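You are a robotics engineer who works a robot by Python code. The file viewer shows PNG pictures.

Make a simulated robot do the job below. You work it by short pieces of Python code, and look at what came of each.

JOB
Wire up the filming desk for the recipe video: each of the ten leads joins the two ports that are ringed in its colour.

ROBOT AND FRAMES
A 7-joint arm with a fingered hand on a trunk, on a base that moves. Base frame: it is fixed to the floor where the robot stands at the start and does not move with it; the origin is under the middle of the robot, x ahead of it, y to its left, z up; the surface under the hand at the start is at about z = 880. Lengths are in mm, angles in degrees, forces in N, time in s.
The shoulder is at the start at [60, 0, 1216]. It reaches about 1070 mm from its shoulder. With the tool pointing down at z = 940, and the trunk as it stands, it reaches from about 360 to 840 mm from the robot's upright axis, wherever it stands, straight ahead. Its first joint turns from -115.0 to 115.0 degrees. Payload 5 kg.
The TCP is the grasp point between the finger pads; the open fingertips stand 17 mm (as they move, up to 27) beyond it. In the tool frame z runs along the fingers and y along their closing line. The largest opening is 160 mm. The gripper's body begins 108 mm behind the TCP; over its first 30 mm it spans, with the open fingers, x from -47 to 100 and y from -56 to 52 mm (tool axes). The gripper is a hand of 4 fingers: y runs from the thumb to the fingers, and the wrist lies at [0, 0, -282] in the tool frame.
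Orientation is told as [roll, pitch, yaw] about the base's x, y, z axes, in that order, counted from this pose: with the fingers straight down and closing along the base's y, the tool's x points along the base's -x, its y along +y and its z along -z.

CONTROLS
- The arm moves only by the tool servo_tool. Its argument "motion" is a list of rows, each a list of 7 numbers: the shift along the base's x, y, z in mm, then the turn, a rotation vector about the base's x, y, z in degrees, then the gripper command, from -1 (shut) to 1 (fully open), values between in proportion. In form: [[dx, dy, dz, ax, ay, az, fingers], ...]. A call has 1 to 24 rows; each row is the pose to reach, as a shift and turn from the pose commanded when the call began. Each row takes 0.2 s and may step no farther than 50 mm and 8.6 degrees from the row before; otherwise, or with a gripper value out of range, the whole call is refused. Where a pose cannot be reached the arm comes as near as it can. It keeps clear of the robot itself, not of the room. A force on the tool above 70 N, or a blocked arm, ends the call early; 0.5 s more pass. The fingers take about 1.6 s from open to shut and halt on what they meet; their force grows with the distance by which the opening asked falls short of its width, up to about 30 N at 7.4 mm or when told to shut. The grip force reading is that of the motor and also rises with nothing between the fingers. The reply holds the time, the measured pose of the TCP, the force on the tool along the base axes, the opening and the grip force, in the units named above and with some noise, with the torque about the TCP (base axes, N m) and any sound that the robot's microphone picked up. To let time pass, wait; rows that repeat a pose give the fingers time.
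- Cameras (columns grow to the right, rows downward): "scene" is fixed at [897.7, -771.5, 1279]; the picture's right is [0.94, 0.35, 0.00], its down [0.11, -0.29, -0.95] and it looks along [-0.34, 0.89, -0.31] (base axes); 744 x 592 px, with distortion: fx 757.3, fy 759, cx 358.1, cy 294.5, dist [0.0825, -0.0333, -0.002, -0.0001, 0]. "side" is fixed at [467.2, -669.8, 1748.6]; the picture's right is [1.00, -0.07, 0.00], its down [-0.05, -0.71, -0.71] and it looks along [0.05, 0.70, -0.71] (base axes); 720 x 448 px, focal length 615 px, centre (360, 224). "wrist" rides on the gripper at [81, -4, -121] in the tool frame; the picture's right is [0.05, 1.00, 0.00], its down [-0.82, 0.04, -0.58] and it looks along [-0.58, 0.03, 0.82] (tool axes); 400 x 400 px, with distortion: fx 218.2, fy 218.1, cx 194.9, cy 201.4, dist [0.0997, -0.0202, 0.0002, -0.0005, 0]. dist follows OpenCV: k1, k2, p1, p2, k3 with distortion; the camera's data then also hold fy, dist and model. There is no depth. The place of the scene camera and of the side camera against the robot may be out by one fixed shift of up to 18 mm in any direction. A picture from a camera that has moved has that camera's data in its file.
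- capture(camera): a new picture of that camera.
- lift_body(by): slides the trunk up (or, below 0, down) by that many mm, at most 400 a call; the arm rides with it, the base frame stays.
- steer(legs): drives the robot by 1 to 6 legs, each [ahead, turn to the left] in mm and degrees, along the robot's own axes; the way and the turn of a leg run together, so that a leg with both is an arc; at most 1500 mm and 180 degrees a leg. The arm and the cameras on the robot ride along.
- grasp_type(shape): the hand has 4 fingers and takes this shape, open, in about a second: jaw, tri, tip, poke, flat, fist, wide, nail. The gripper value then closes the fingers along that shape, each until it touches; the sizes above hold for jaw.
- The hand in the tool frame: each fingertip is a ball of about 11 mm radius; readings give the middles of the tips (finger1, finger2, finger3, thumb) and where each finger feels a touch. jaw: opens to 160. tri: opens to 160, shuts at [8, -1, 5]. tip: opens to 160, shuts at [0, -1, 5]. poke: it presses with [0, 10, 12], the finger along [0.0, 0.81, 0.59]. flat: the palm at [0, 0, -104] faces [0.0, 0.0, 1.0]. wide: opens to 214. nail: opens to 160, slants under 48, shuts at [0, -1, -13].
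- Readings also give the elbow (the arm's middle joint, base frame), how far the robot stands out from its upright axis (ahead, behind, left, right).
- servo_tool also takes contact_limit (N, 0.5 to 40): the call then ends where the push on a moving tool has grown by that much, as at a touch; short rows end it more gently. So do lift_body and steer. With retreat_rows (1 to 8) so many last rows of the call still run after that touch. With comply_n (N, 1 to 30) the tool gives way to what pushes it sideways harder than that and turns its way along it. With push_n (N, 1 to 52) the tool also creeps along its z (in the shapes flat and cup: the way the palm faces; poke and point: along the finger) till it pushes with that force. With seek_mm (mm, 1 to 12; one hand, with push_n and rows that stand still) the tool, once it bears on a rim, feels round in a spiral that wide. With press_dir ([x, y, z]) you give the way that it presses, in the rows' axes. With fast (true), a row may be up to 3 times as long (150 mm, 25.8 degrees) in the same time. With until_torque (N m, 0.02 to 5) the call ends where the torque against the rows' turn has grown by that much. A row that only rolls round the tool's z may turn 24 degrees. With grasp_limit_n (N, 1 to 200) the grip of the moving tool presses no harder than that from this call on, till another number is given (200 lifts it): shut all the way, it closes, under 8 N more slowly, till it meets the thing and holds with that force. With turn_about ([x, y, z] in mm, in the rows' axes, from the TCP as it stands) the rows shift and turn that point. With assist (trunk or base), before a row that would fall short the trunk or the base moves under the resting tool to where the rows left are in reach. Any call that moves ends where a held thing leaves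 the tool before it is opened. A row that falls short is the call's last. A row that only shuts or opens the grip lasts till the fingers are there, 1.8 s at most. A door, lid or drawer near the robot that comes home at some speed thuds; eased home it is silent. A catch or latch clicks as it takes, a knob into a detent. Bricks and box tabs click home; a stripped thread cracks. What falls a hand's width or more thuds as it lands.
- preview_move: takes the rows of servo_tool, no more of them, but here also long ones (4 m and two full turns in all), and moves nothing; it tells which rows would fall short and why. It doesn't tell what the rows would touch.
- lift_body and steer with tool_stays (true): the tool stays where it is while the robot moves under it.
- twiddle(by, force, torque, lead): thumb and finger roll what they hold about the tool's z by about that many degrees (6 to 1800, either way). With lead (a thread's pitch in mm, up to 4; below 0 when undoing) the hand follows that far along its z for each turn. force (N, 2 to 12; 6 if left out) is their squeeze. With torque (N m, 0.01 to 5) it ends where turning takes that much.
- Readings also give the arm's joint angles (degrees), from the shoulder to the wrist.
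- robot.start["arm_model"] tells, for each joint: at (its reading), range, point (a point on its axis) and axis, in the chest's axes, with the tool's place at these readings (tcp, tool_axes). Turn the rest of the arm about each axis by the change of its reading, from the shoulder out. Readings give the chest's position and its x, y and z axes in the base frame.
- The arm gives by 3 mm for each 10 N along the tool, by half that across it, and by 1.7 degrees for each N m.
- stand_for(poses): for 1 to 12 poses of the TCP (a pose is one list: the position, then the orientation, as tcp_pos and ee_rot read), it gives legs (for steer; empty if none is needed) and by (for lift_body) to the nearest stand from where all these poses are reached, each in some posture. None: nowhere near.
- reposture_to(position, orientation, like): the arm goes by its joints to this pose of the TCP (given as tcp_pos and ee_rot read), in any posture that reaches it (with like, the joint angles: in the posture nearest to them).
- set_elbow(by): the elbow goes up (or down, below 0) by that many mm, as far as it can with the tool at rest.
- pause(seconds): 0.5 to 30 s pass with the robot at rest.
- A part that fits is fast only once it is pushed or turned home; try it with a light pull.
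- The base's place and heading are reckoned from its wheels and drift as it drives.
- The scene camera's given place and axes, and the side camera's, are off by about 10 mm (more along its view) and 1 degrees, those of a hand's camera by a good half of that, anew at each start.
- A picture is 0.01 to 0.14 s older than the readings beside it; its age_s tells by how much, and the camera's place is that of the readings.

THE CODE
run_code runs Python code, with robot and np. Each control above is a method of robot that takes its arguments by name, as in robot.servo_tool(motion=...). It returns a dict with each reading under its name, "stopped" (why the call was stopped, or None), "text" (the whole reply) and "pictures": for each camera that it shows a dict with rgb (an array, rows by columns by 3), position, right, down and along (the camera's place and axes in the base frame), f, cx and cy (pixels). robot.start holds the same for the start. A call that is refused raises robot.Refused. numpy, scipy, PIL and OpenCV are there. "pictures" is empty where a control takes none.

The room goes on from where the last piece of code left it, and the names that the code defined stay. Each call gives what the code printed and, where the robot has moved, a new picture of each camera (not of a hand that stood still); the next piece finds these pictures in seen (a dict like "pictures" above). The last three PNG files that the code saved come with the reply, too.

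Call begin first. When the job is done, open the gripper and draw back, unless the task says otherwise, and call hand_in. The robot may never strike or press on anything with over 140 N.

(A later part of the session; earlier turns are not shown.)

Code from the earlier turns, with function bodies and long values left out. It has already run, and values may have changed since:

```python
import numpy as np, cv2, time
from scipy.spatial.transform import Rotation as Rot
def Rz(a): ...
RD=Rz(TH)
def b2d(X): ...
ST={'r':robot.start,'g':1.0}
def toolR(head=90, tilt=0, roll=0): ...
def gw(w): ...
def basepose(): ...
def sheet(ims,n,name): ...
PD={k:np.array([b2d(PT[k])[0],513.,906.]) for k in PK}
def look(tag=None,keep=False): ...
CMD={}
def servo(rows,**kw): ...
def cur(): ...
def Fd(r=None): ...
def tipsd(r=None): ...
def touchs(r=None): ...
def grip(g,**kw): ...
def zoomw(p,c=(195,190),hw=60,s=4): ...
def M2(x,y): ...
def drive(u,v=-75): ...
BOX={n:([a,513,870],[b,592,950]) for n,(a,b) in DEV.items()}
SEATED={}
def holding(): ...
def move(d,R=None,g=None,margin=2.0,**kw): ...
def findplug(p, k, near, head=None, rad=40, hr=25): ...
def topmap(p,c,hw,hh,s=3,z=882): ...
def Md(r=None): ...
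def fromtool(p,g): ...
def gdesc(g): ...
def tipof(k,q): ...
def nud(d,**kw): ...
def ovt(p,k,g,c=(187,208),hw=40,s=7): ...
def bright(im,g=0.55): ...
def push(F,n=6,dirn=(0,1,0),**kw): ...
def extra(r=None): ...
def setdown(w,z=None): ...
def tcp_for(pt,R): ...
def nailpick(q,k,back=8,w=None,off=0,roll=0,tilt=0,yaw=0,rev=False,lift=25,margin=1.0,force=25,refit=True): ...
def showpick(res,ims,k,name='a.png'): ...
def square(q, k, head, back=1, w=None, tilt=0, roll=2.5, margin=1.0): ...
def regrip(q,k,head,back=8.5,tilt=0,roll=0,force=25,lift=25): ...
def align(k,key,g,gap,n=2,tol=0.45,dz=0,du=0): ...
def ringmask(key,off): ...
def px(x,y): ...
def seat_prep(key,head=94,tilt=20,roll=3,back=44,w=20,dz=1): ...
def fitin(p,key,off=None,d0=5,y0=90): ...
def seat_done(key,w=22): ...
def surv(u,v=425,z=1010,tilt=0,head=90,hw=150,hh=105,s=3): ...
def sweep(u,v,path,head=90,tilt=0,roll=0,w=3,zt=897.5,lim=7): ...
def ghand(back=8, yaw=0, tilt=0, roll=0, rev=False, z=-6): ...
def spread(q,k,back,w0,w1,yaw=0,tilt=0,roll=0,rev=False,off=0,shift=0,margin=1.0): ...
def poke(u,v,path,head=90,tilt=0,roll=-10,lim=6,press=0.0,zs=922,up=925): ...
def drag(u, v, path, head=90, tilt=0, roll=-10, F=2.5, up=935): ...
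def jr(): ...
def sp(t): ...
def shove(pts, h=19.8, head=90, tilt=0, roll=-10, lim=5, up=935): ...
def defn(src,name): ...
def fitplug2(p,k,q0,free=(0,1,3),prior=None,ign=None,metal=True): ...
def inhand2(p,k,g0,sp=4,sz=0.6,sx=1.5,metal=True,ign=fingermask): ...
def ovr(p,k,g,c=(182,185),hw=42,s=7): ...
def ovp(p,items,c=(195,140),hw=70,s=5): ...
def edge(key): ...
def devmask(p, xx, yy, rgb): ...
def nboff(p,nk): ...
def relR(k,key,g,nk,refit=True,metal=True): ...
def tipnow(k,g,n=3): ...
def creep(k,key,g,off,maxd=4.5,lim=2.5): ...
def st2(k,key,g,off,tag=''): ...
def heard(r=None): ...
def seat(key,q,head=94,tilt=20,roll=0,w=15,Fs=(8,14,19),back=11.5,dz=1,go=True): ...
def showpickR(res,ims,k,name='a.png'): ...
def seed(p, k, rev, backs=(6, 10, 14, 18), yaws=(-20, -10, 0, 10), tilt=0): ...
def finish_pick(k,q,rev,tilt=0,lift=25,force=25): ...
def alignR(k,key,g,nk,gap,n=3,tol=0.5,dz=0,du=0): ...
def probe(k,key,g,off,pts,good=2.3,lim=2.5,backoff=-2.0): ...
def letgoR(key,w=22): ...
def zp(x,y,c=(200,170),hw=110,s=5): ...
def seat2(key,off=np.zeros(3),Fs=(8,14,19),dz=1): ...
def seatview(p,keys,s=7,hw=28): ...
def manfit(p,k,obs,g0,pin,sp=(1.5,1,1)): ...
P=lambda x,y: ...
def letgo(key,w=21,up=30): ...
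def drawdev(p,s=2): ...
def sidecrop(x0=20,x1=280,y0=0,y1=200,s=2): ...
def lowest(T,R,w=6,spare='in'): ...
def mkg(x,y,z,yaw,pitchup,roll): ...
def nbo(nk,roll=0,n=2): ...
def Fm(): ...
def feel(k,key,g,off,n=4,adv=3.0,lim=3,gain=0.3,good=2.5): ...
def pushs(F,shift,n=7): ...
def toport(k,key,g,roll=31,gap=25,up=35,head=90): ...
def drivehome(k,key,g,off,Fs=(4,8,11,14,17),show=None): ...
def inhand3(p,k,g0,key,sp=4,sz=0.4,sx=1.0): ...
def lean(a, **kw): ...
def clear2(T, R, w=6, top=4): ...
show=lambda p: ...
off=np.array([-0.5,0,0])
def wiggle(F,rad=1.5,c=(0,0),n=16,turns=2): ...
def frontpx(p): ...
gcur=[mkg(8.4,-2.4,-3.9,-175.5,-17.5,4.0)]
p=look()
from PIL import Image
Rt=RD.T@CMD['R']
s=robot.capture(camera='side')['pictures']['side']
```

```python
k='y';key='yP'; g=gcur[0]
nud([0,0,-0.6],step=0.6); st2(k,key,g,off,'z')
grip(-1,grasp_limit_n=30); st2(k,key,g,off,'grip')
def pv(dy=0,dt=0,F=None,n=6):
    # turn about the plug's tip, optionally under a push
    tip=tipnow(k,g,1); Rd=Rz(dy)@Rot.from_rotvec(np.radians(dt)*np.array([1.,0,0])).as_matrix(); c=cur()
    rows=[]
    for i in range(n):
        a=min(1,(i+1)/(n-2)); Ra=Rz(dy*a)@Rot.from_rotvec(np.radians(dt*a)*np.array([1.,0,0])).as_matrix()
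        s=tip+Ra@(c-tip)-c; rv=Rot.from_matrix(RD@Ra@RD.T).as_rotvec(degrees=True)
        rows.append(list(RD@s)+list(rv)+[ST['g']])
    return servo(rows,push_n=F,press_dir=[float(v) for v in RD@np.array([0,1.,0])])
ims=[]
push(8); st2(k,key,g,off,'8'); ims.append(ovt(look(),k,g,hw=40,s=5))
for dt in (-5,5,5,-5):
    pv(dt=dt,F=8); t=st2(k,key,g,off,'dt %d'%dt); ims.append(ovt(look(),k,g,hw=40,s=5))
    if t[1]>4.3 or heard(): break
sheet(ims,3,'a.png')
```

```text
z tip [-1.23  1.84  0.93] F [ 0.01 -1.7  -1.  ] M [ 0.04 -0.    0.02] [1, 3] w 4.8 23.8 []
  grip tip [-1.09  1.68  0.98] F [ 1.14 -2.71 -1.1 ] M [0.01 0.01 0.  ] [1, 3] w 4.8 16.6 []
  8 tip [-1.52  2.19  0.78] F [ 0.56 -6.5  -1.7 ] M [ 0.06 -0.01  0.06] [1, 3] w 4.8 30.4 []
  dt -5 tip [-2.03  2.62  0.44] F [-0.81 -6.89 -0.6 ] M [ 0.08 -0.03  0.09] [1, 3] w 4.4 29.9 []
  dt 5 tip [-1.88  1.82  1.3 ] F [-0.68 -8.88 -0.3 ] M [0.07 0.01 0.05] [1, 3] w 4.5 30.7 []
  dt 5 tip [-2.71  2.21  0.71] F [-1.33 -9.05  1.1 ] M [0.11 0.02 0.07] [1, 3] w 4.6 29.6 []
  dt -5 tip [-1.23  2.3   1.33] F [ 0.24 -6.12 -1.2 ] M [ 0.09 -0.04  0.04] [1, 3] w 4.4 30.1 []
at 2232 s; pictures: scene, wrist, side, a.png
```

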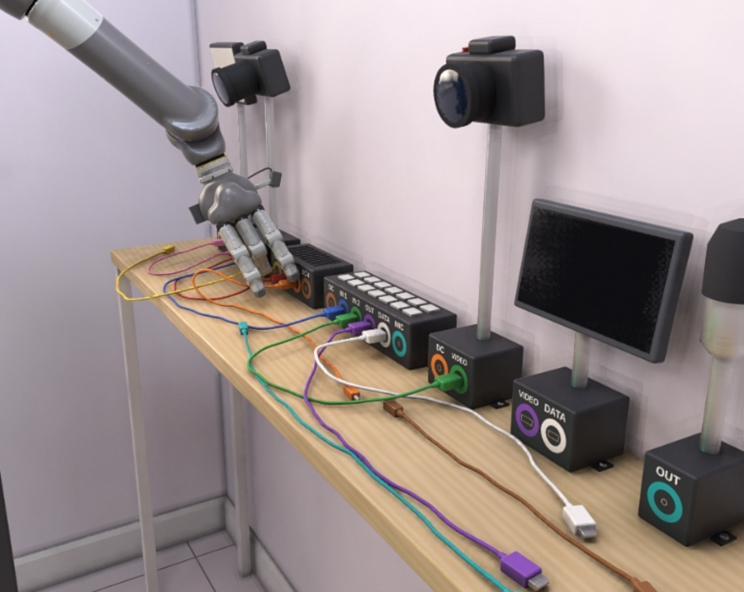

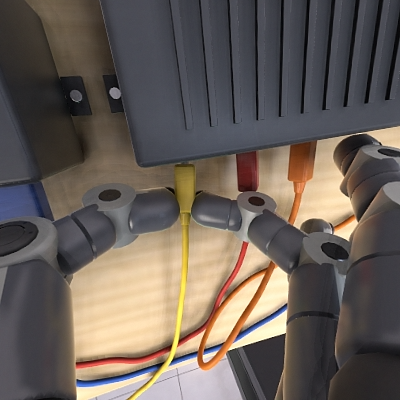

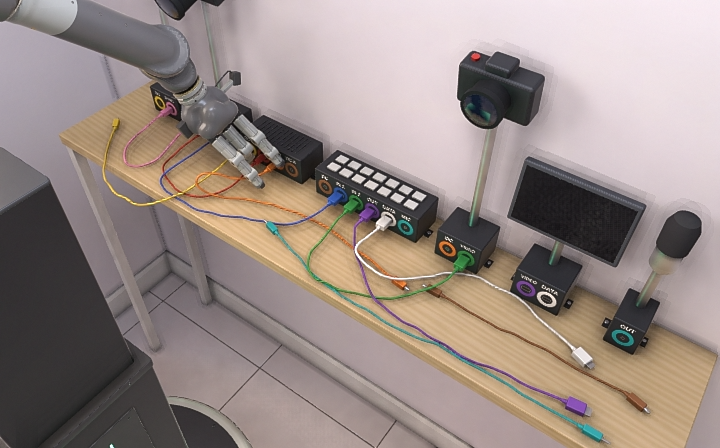

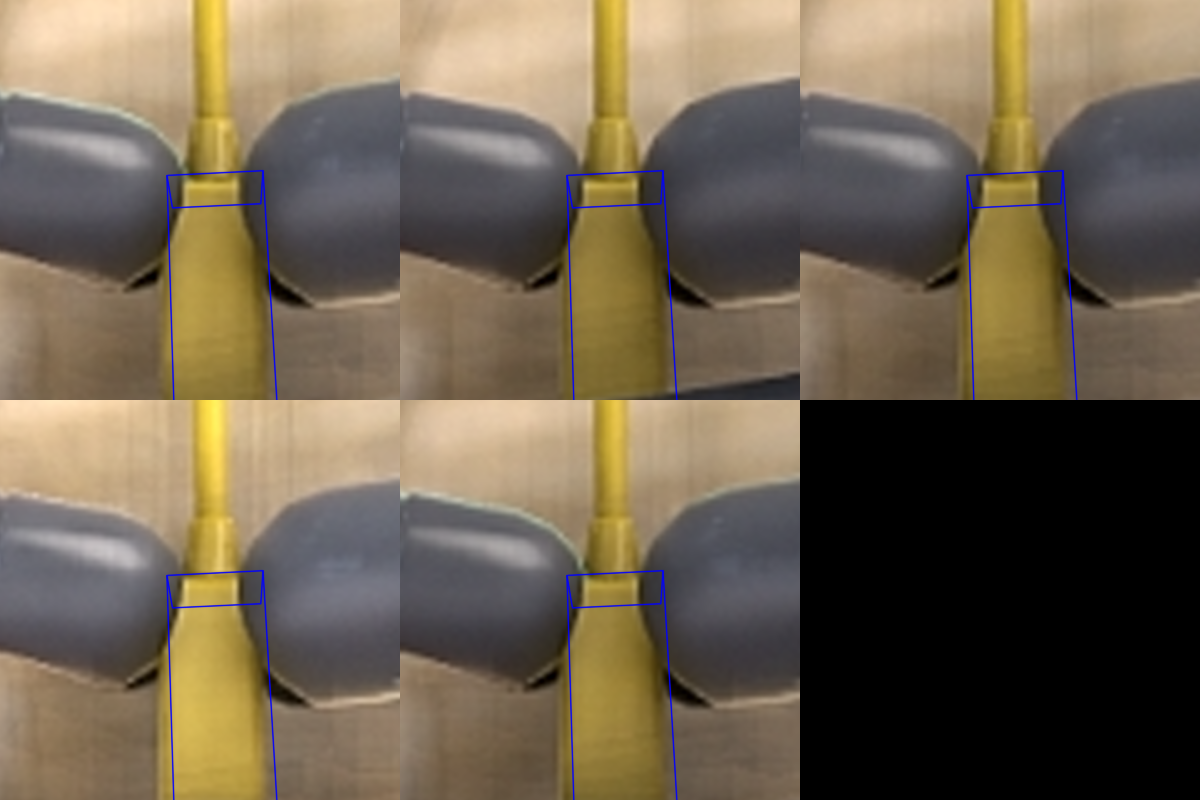

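```python
push(3); grip(-1,grasp_limit_n=16); 
def meas(tag=''):
    p=look(); g2,q,e=inhand3(p,k,gcur[0],key); gcur[0]=g2; o,qw,e2=nboff(p,'rP'); t=tipof(k,q)-PD[key]-o
    print(tag,'tip',t.round(2),'ypr',q[3:].round(1),'|',gdesc(g2),'e %.2f %.2f'%(e,e2),'off',o[:2].round(1),'F',Fd(),'M',Md(),[i for i,t_ in enumerate(touchs() or []) if t_ is not None],ST['r']['grip_width'],ST['r']['finger_force'],extra(),'hand',cur().round(1))
    return p,t,q
p,t,q=meas('start'); Image.fromarray(np.array(ovt(p,k,gcur[0],c=(187,190),hw=50,s=7))).save('a.png')
```

```text
start tip [1.54 0.77 0.19] ypr [82.6 -1.2 -9.9] | centre(tool) [ 8.2  -1.69 -3.18] yaw -176.9 pitchup -20.2 roll 2.5 e 0.22 0.45 off [-1.4  1.1] F [-1.12 -3.46 -0.7 ] M [0.05 0.   0.  ] [1, 3] 4.7 17.5 [] hand [-34.  485.5 905.3]
at 2234 s; pictures: scene, wrist, side, a.png
```

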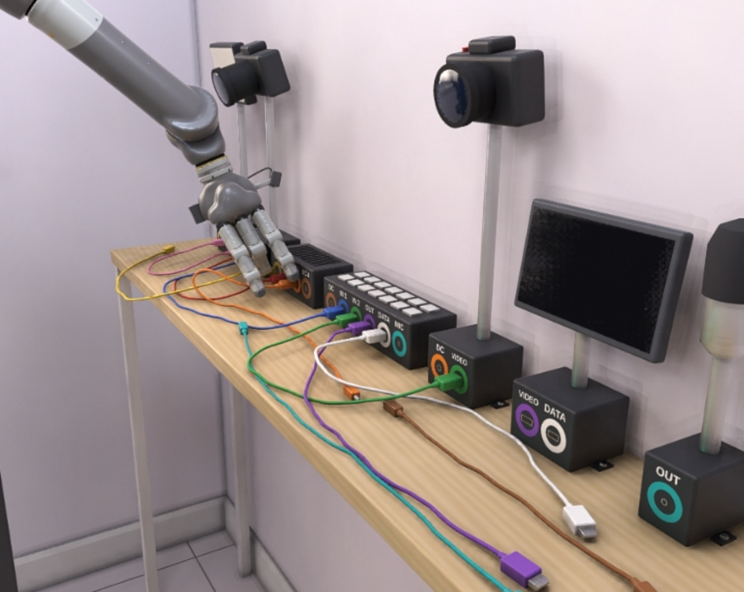

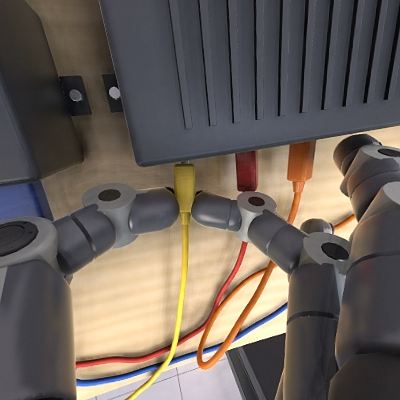

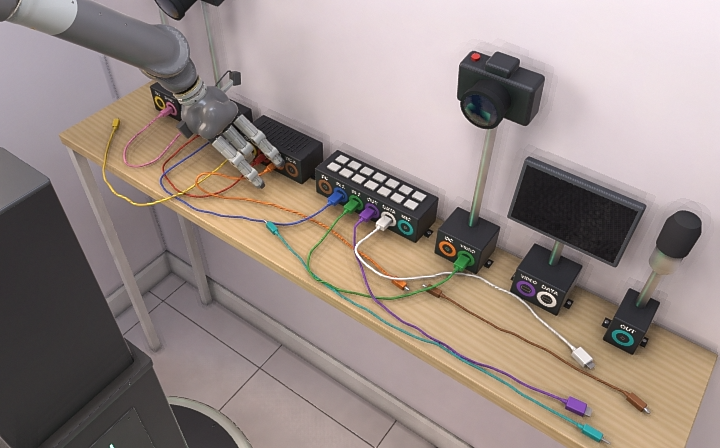

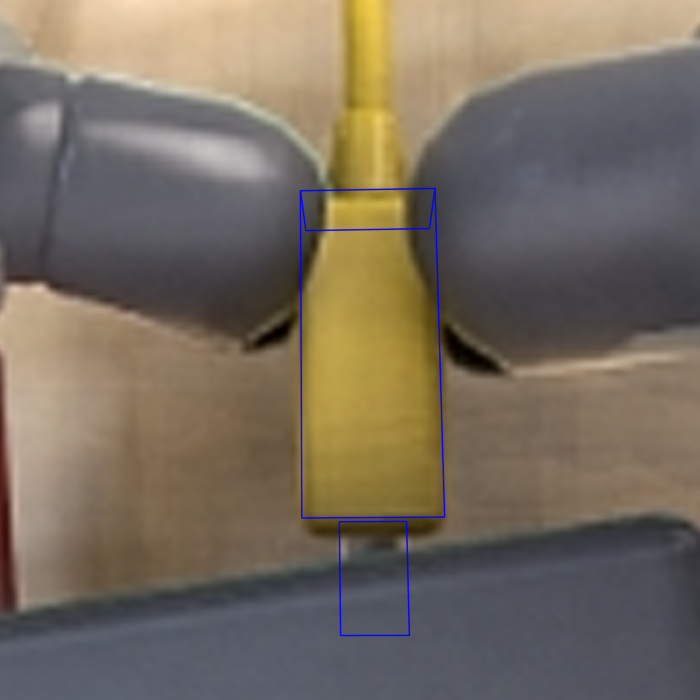

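```python
def meas(tag=''):
    p=look(); g0=gcur[0]; g2,q,e=inhand3(p,k,g0,key,sp=0.7,sz=0.15,sx=2); t=tipof(k,q)-PD[key]-off
    gcur[0]=g2
    print(tag,'tip',t.round(2),'ypr',q[3:].round(1),'|',gdesc(g2),'e %.2f'%e,'F',Fd(),'M',Md(),[i for i,t_ in enumerate(touchs() or []) if t_ is not None],ST['r']['grip_width'],ST['r']['finger_force'],extra(),'hand',cur().round(1))
    return p,t,q
gcur[0]=mkg(8.3,-1.8,-3.6,-177,-18.5,3)
ims=[]
for i in range(5):
    pushs(4,[1.3,0,0],n=5); p,t,q=meas('s%d'%i); ims.append(ovt(p,k,gcur[0],c=(187,185),hw=50,s=4))
    if t[1]>4.5 or q[3]>89.5 or abs(Fd()[0])>9 or not holding(): break
sheet(ims,3,'a.png'); print(clear2(cur(),CMD['R'],6,top=4))
```

```text
s0 tip [-0.13  1.19  0.19] ypr [ 83.5   0.5 -10.1] | centre(tool) [ 8.14 -2.08 -3.56] yaw -176.5 pitchup -18.5 roll 2.4 e 0.20 F [-0.67 -3.21  0.7 ] M [ 0.07 -0.01  0.06] [1, 3] 5.1 15.9 [] hand [-32.8 483.8 903.5]
s1 tip [-0.07  1.44  0.22] ypr [84.4  0.3 -9.9] | centre(tool) [ 8.37 -2.38 -3.54] yaw -175.6 pitchup -18.5 roll 2.8 e 0.20 F [-2.87 -4.18 -0.3 ] M [ 0.06 -0.01  0.08] [1, 3] 5.2 16.6 [] hand [-32.1 483.7 903.6]
s2 tip [0.43 1.7  0.15] ypr [84.5  0.3 -9.6] | centre(tool) [ 8.21 -2.47 -3.54] yaw -175.5 pitchup -18.5 roll 3.2 e 0.20 F [-2.95 -4.24 -0.5 ] M [ 0.03 -0.01  0.13] [1, 3] 5.2 15.7 [] hand [-32.1 483.9 904.3]
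s3 tip [-0.4   2.39  0.4 ] ypr [86.  -0.1 -8.7] | centre(tool) [ 8.1  -2.92 -3.56] yaw -174.0 pitchup -18.5 roll 4.6 e 0.20 F [-3.72 -5.95  0.1 ] M [ 0.01 -0.02  0.17] [1, 3] 5.6 15.8 [] hand [-31.8 485.4 905.3]
s4 tip [-0.62  1.24  0.36] ypr [87.3 -0.3 -8.5] | centre(tool) [ 8.35 -3.43 -3.53] yaw -172.8 pitchup -18.5 roll 5.1 e 0.21 F [-4.19 -2.8  -0.1 ] M [ 0.04 -0.05  0.15] [1, 3] 5.5 16.0 [] hand [-30.7 483.8 905.5]
[(4.5, 'f1', 'power'), (4.5, 'finger', 'plugrP'), (6.2, 'finger', 'srrP'), (7.6, 'f1', 'plugoP')]
at 2241 s; pictures: scene, wrist, side, a.png
```

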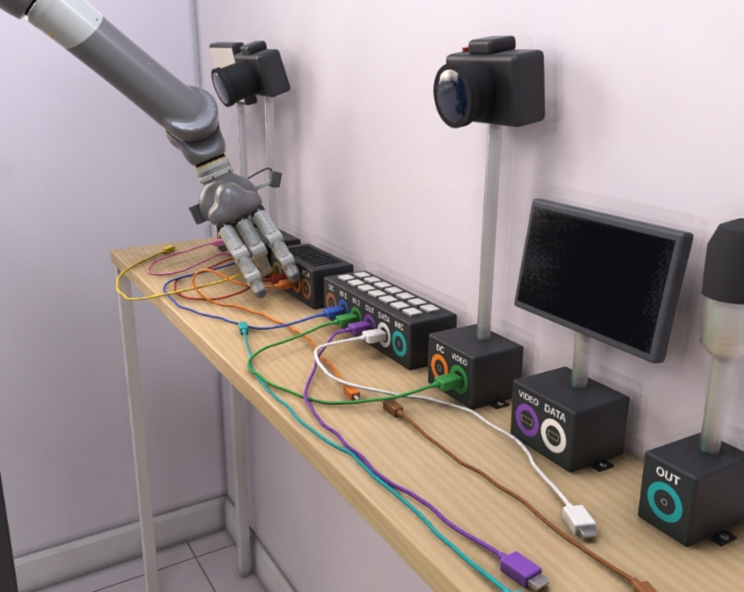

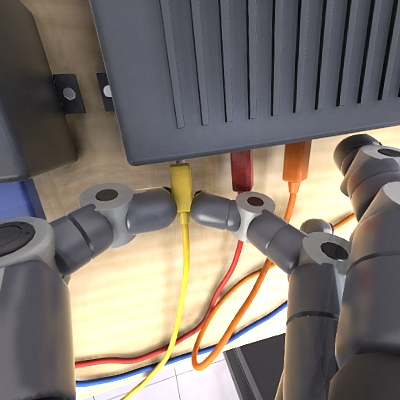

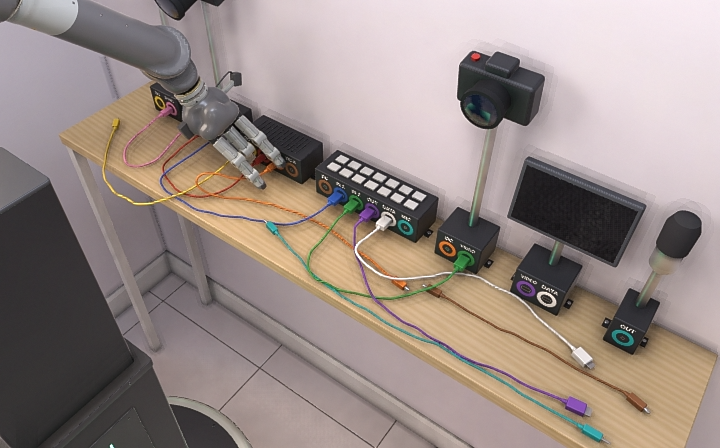

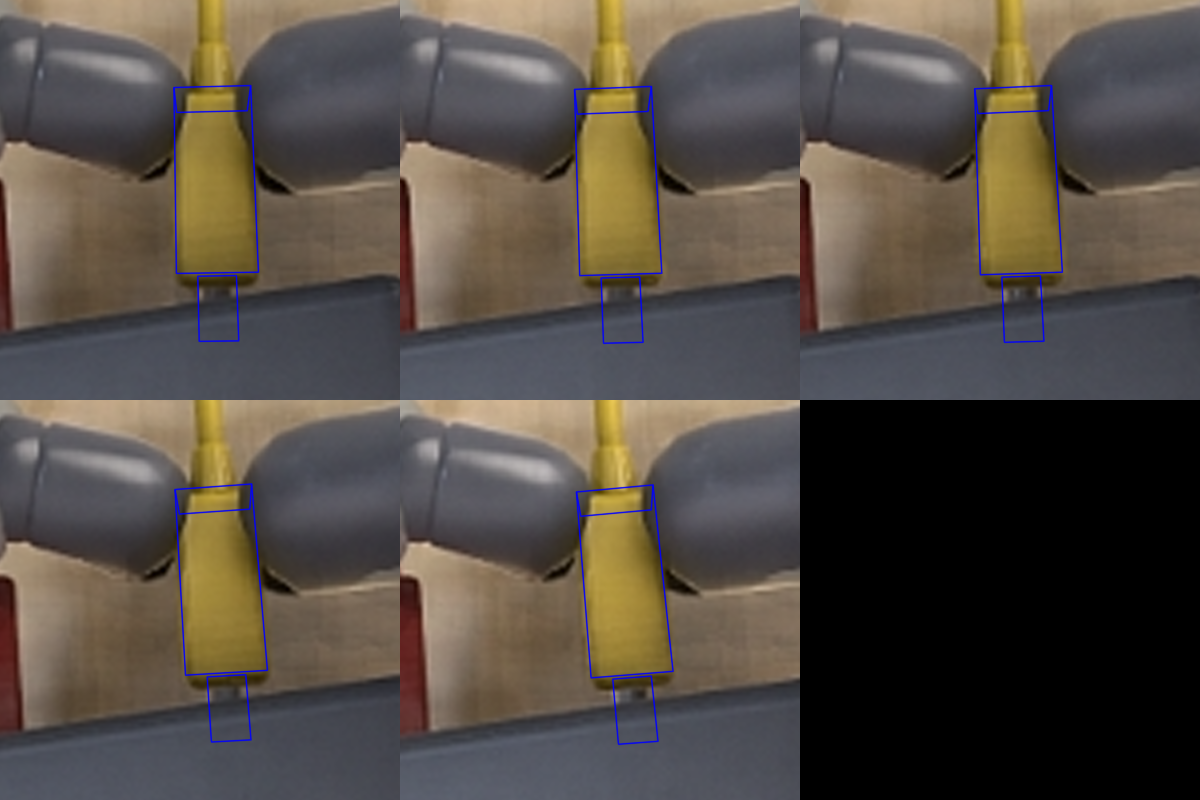

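```python
ims=[]
for i in range(3):
    pushs(5,[1.2,0,0],n=5); p,t,q=meas('s%d'%i); ims.append(ovt(p,k,gcur[0],c=(187,185),hw=50,s=4))
    if t[1]>4.5 or q[3]>89.3 or abs(Fd()[0])>9 or not holding(): break
for F in (8,11,14):
    if t[1]>4.5 or not holding(): break
    push(F,n=7); p,t,q=meas('F%d'%F); ims.append(ovt(p,k,gcur[0],c=(187,185),hw=50,s=4))
    if gcur[0][0][0]<7: break
sheet(ims,3,'a.png'); print(clear2(cur(),CMD['R'],6,top=4))
```

```text
s0 tip [-0.65  1.17  0.13] ypr [88.1 -0.5 -9.2] | centre(tool) [ 8.03 -3.62 -3.49] yaw -171.9 pitchup -18.4 roll 4.7 e 0.21 F [-5.46 -4.54 -0.8 ] M [ 0.03 -0.05  0.19] [1, 3] 5.6 16.1 [] hand [-30.2 484.  905.5]
s1 tip [-0.83  0.87 -0.35] ypr [89.7 -0.8 -9.4] | centre(tool) [ 8.02 -4.06 -3.5 ] yaw -170.2 pitchup -18.3 roll 5.1 e 0.21 F [-7.91 -5.99  0.4 ] M [ 0.07 -0.06  0.24] [1, 3] 5.6 16.7 [] hand [-28.8 484.4 904.1]
F8 tip [-0.91  1.35 -0.24] ypr [89.6 -0.7 -8.7] | centre(tool) [ 7.97 -4.03 -3.51] yaw -170.3 pitchup -18.3 roll 5.7 e 0.19 F [-6.19 -6.76  0.2 ] M [ 0.09 -0.08  0.25] [1, 3] 5.7 15.5 [] hand [-28.7 485.1 904.4]
F11 tip [-0.15  3.83 -0.84] ypr [89.5 -0.8 -8.9] | centre(tool) [ 7.26 -3.86 -3.48] yaw -170.3 pitchup -18.3 roll 5.6 e 0.20 F [-6.21 -9.81 -0.8 ] M [ 0.05 -0.02  0.22] [1, 3] 5.7 16.5 [] hand [-29.  487.  903.9]
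F14 tip [-0.33  1.83 -0.87] ypr [90.  -0.9 -8.6] | centre(tool) [ 5.43 -3.86 -3.49] yaw -169.6 pitchup -18.3 roll 6.0 e 0.22 F [ -5.5  -14.33  -2.4 ] M [ 0.11 -0.    0.23] [1, 3] 5.7 16.2 [] hand [-28.7 487.3 904.5]
[(1.0, 'finger', 'plugrP'), (1.5, 'f1', 'power'), (4.1, 'finger', 'srrP'), (8.6, 'f1', 'plugoP')]
at 2248 s; pictures: scene, wrist, side, a.png
```

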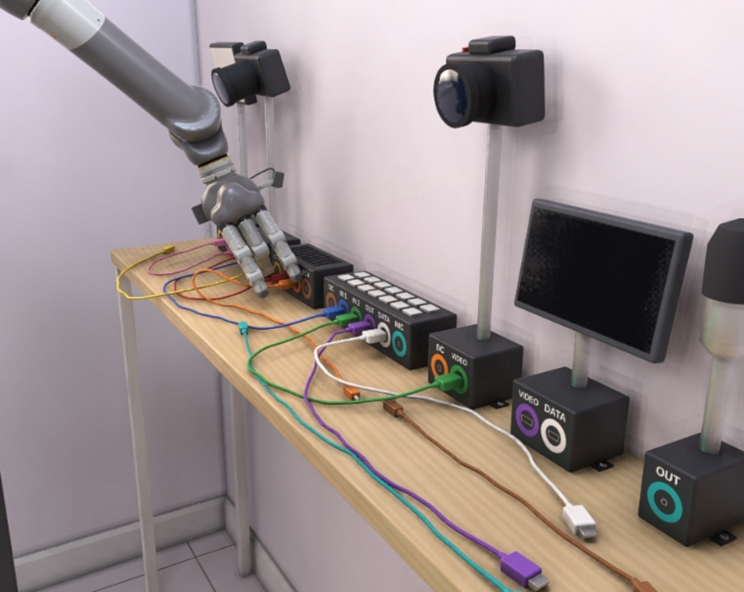

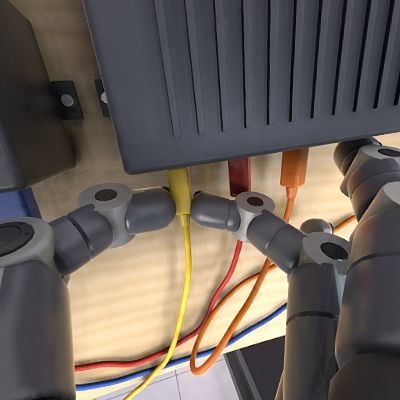

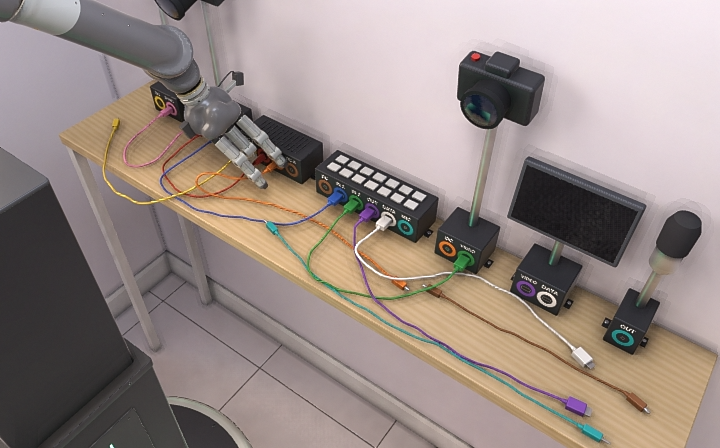

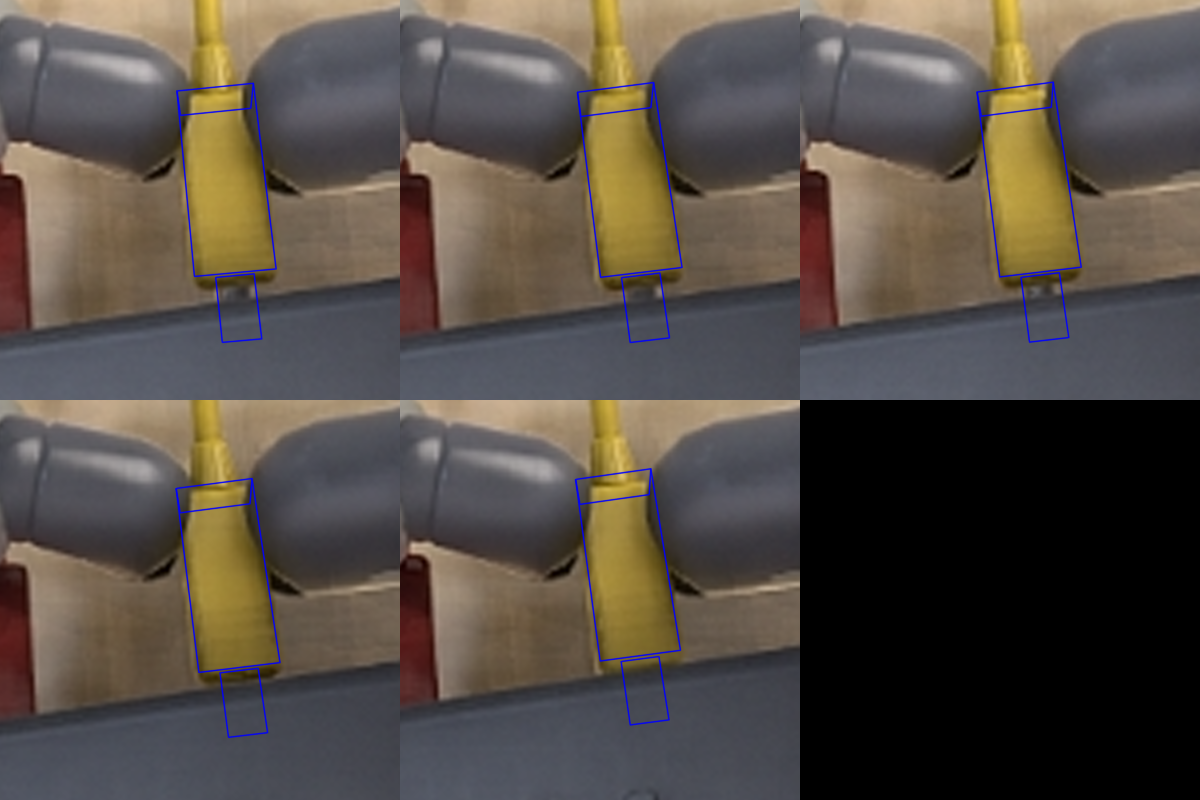

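```python
gcur[0]=mkg(8.0,-4.0,-3.5,-170,-18.3,5.6)
for i in range(3):
    p=look(); q=fromtool(p,gcur[0]); o,qw,e2=nboff(p,'rP'); o2,_,e3=nboff(p,'oP'); print((tipof(k,q)-PD[key]).round(2),o.round(1),round(e2,2),o2.round(1),round(e3,2))
def rect(p,c,hw,hh,s=8,z=915.7):
    return topmap(p,c,hw,hh,s=s,z=z)
im=rect(p,(0,490),60,30); Image.fromarray(np.array(im)).save('a.png'); print(Fd(),Md(),touchs())
```

```text
[-0.59  4.27 -0.02] [-2.4  3.   0. ] 0.4 [-2.5 -1.   0. ] 0.28
[-0.59  4.27 -0.02] [-2.4  3.5  0. ] 0.4 [-2.5 -0.9  0. ] 0.28
[-0.59  4.27 -0.02] [-2.3  4.2  0. ] 0.4 [-2.5 -1.   0. ] 0.28
[ -5.5  -14.33  -2.4 ] [ 0.11 -0.    0.23] [None, [-0.5, 4.0, -13.0], None, [3.8, -9.0, -7.5]]
at 2248 s; pictures: a.png
```

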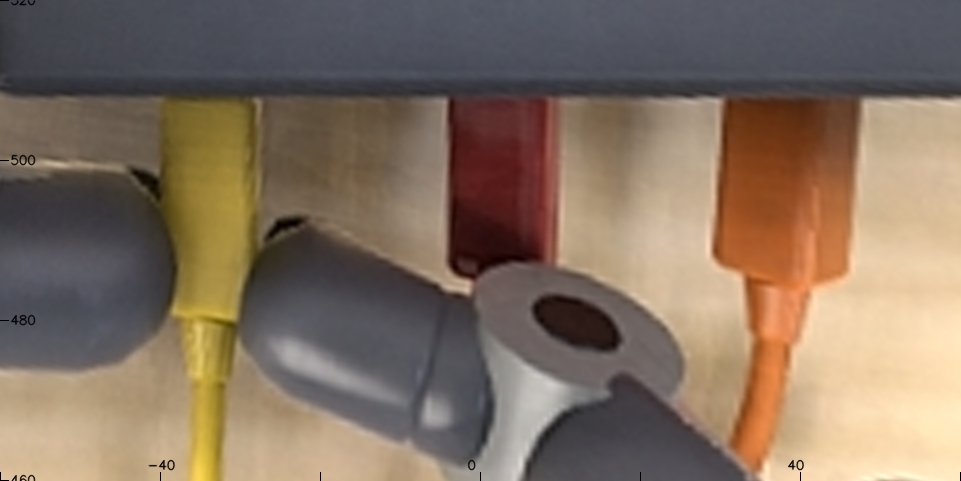

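```python
ims=[]
def rv(): 
    p=look(); ims.append(np.array(topmap(p,(0,490),60,22,s=8,z=915.7))); print((tipof(k,fromtool(p,gcur[0]))-PD[key]).round(2),Fd(),Md(),[i for i,t_ in enumerate(touchs() or []) if t_ is not None],extra())
pushs(16,[-0.3,0,-0.5],n=8); rv()
if touchs()[0] is None:
    pushs(18,[0,0,0],n=6); rv()
sheet(ims,1,'a.png')
```

```text
[-0.51  7.39 -0.36] [ -7.81 -15.78  -0.6 ] [ 0.18 -0.06 -0.15] [0, 1, 3] ['heard: snap']
at 2250 s; pictures: scene, wrist, side, a.png
```

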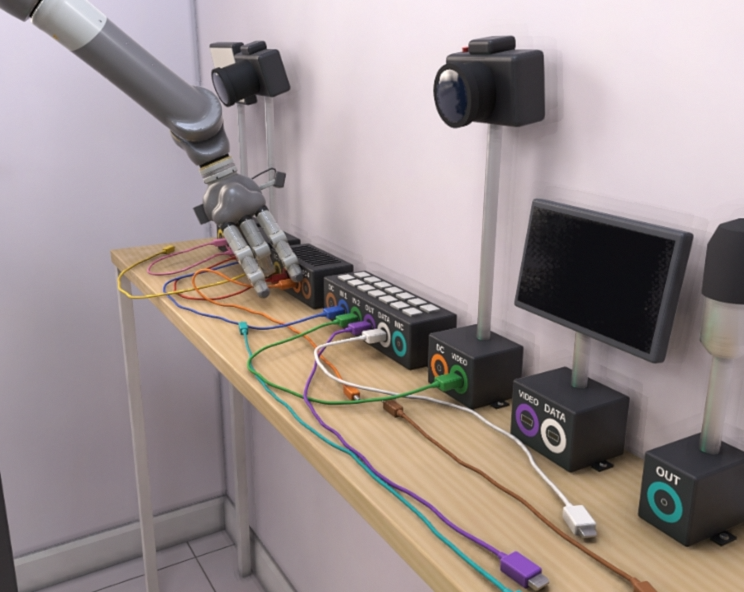

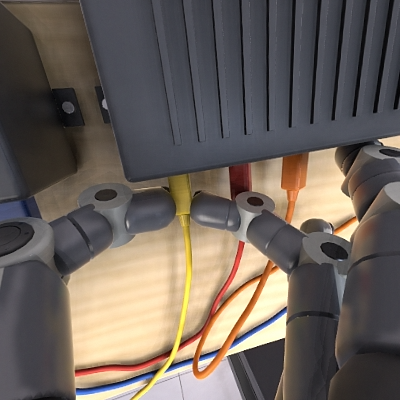

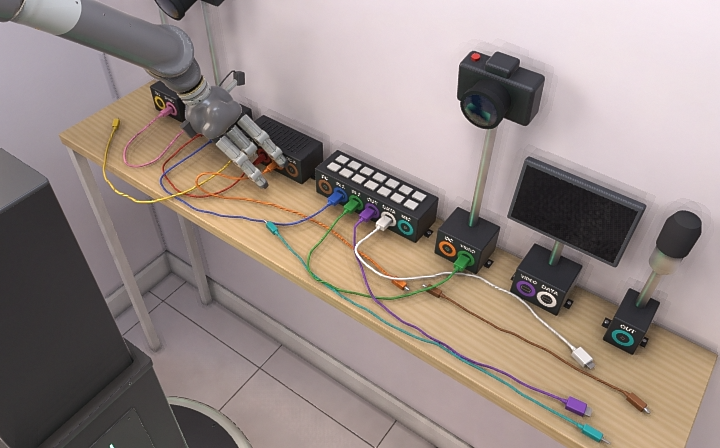

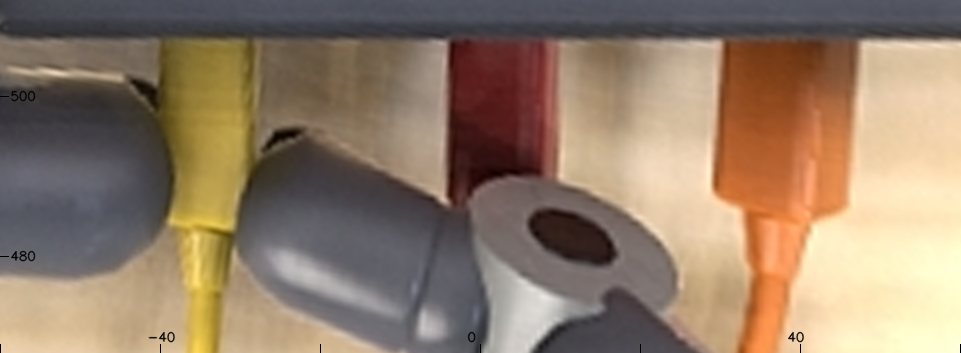

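```python
push(2,n=5); print(Fd(),Md(),touchs())
grip(-1,grasp_limit_n=5); print(Fd(),ST['r']['finger_force'])
nud([-2.5,0,0],step=1); print(Fd())
rows=[]
for s,w in ((-0.5,8),(-1,11),(-2,14),(-2.5,17.5),(-2.5,17.5)):
    rows.append(list(RD@np.array([s,0,0]))+[0,0,0,gw(w)])
servo(rows,grasp_limit_n=200); print(Fd(),touchs(),ST['r']['grip_width'],extra())
p=look(); ims=[np.array(topmap(p,(0,490),60,22,s=8,z=915.7))]
sheet(ims,1,'a.png')
```

```text
[-6.33 -2.14 -1.1 ] [ 0.04 -0.02 -0.12] [[38.3, 92.5, 7.3], [-1.0, 3.5, -12.1], None, [3.4, -9.1, -9.3]]
[-5.35 -3.13 -0.4 ] 6.1
[-2.56 -1.01 -1.4 ]
[ 0.33 -0.38  1.1 ] None 17.7 []
at 2255 s; pictures: scene, wrist, side, a.png
```

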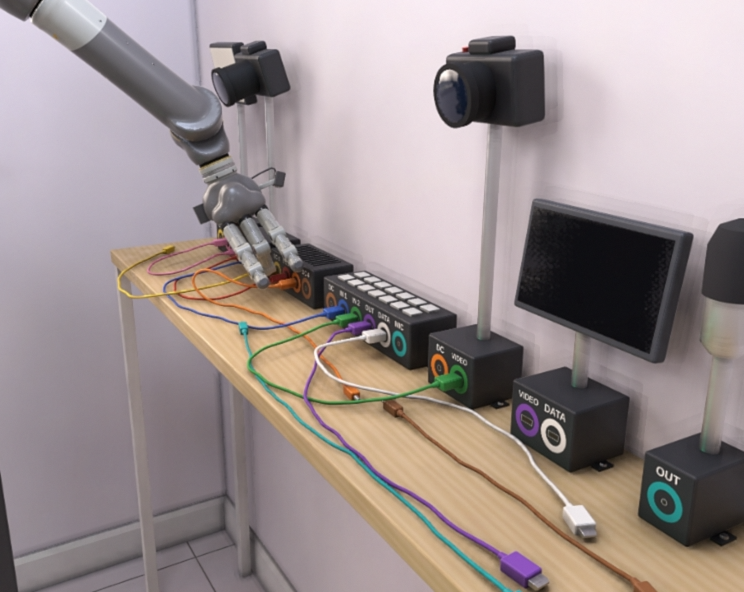

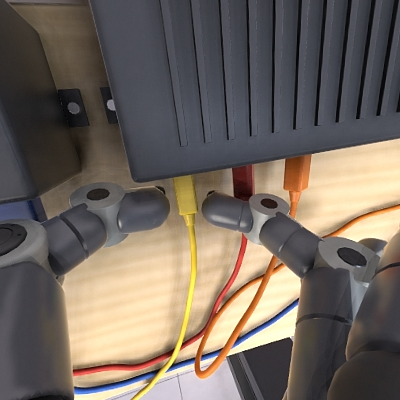

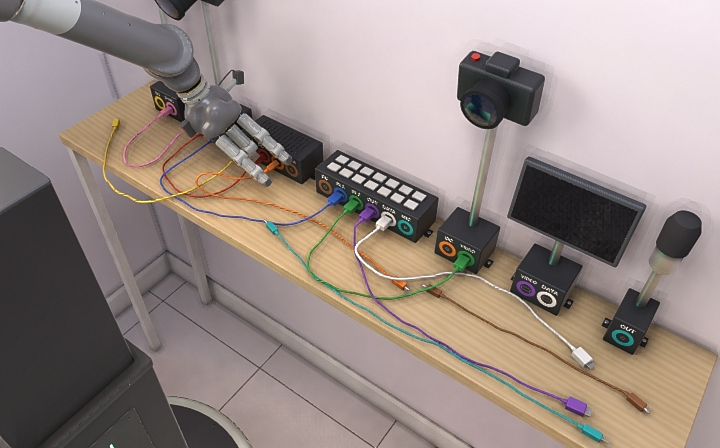

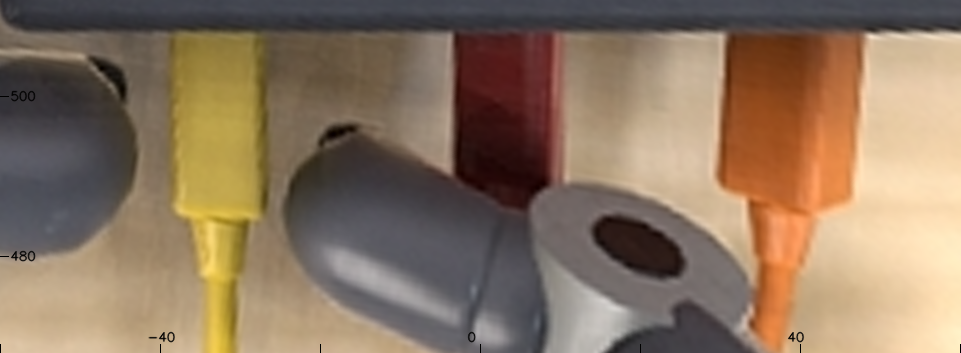

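```python
z=RD.T@CMD['R'][:,2]; r=nud(-z*10+[-1,-2,0],step=3); print(Fd(),touchs()); r=nud(-z*25+[0,-4,0],step=6); print(Fd()); SEATED['yP']=1
move([0,432,945],toolR(-90,-5,0)); p=look()
print(b2d(p['position']))
ims=[np.array(bright(topmap(p,(6,497),60,22,s=8,z=915.7),0.7))]
nud([0,-6,0]); p=look(); print(b2d(p['position'])); ims.append(np.array(bright(topmap(p,(6,497),60,22,s=8,z=915.7),0.7)))
sheet(ims,1,'a.png')
```

```text
[ 1.4  -0.25  0.1 ] None
[ 0.82 -0.35  0.1 ]
[  -2.52  504.69 1071.8 ]
[  -2.59  498.31 1071.2 ]
at 2259 s; pictures: scene, wrist, side, a.png
```

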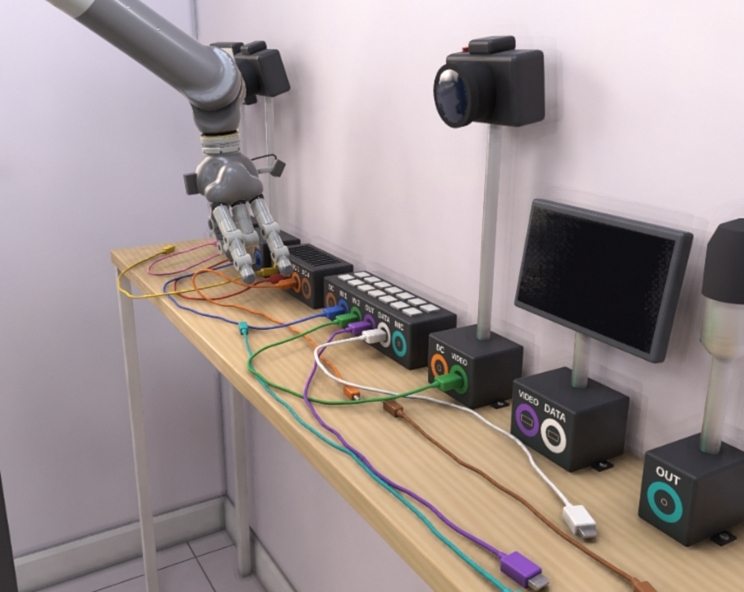

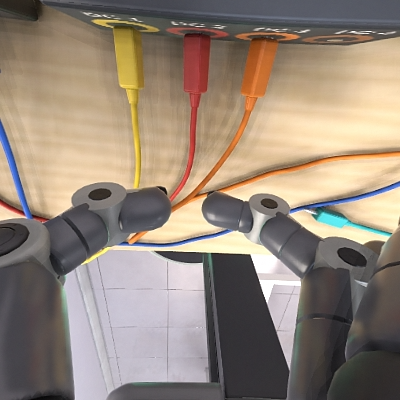

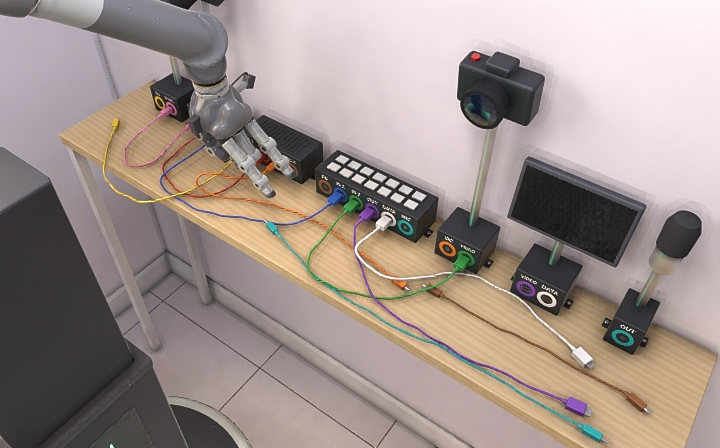

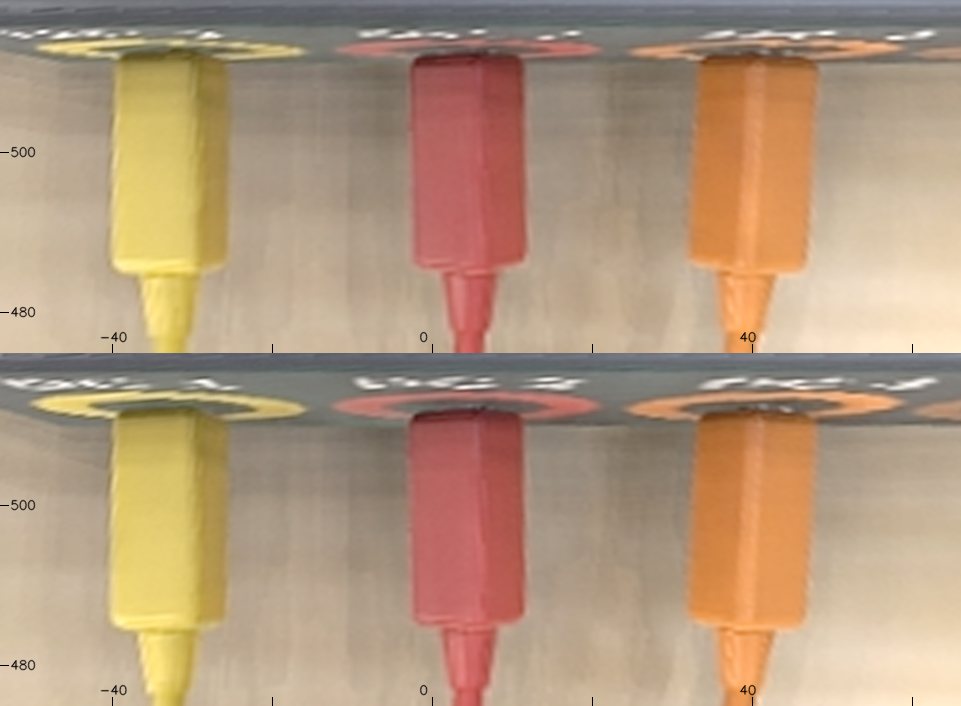

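```python
move([0,400,1010],toolR(-90,0,0)); print(jr(),basepose())
```

```text
SHORT 5.5 0.3
([220.0, -240.0], [55.4, 13.1, -42.1, 107.8, -10.9, 73.8, 57.8]) (np.float64(38.86325026209758), np.float64(-74.92796170661495), np.float64(179.90296066759998))
at 2260 s; pictures: scene, wrist, side
```

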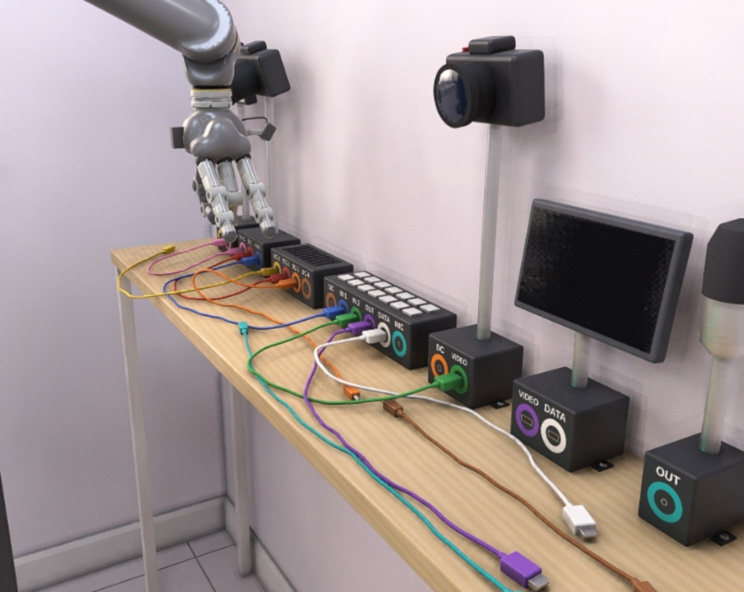

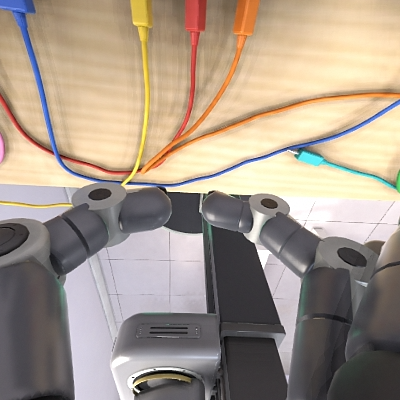

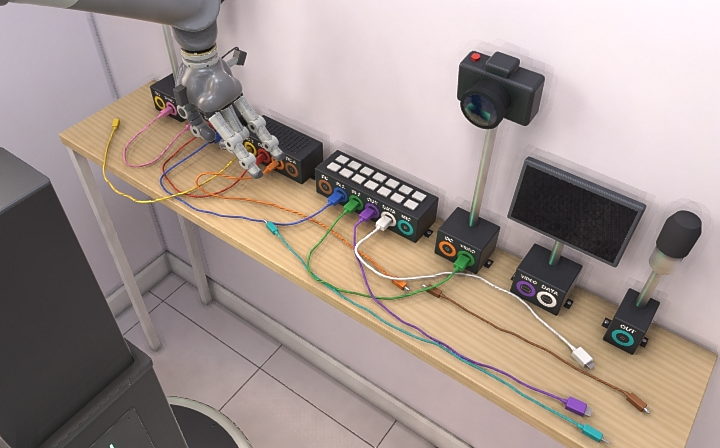

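```python
move([-20,392,1005],toolR(0,0,0)); move([-20,392,1005],toolR(90,0,0)); print(jr())
```

```text
SHORT 5.6 0.5
SHORT 4.3 0.6
([360.0, -60.0], [70.5, 9.8, -21.6, 109.8, -15.5, 71.5, -114.3])
at 2266 s; pictures: scene, wrist, side
```

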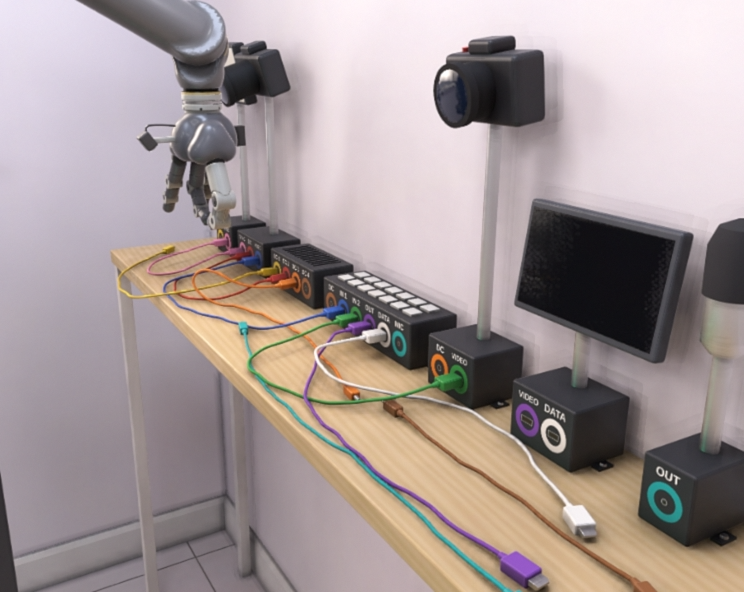

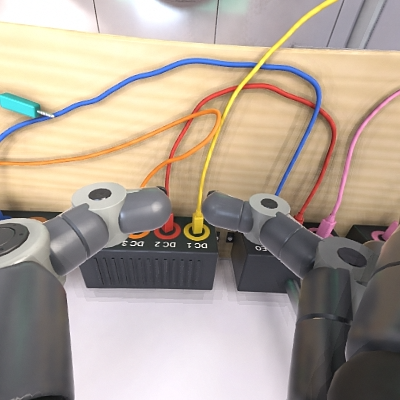

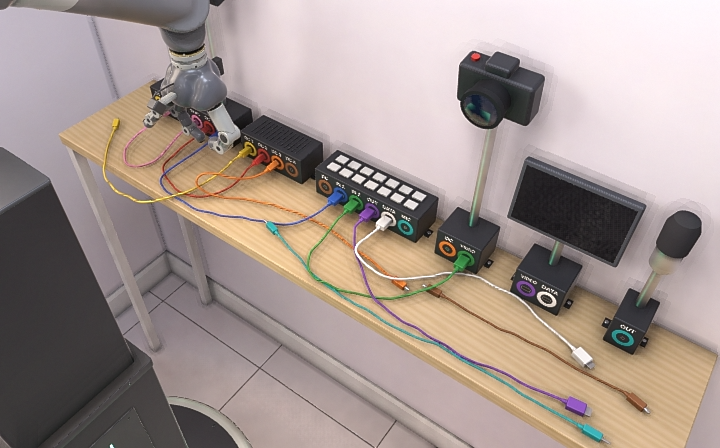

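```python
drive(-215); print(basepose(),cur())
p,im=surv(-290,v=425,z=1000); Image.fromarray(im).save('a.png'); Image.fromarray(drawdev(p)).save('b.png')
q,e,sc=findplug(p,'y',(-355,415),135,rad=45,hr=40); print(q,e,sc)
```

```text
(np.float64(-219.8372796946308), np.float64(-71.06327541819634), np.float64(179.50296066759998)) [-277.45  395.34 1004.5 ]
reloc [-5.92 -1.41 -0.03] ['yL', 'pL', 'pC', 'rC'] rms 0.06 base [-213.45  -69.66  179.54]
[-361.71  417.18  885.7   131.15    0.      0.  ] 0.12812450355437158 0.9074936
at 2271 s; pictures: scene, wrist, side, a.png, b.png
```

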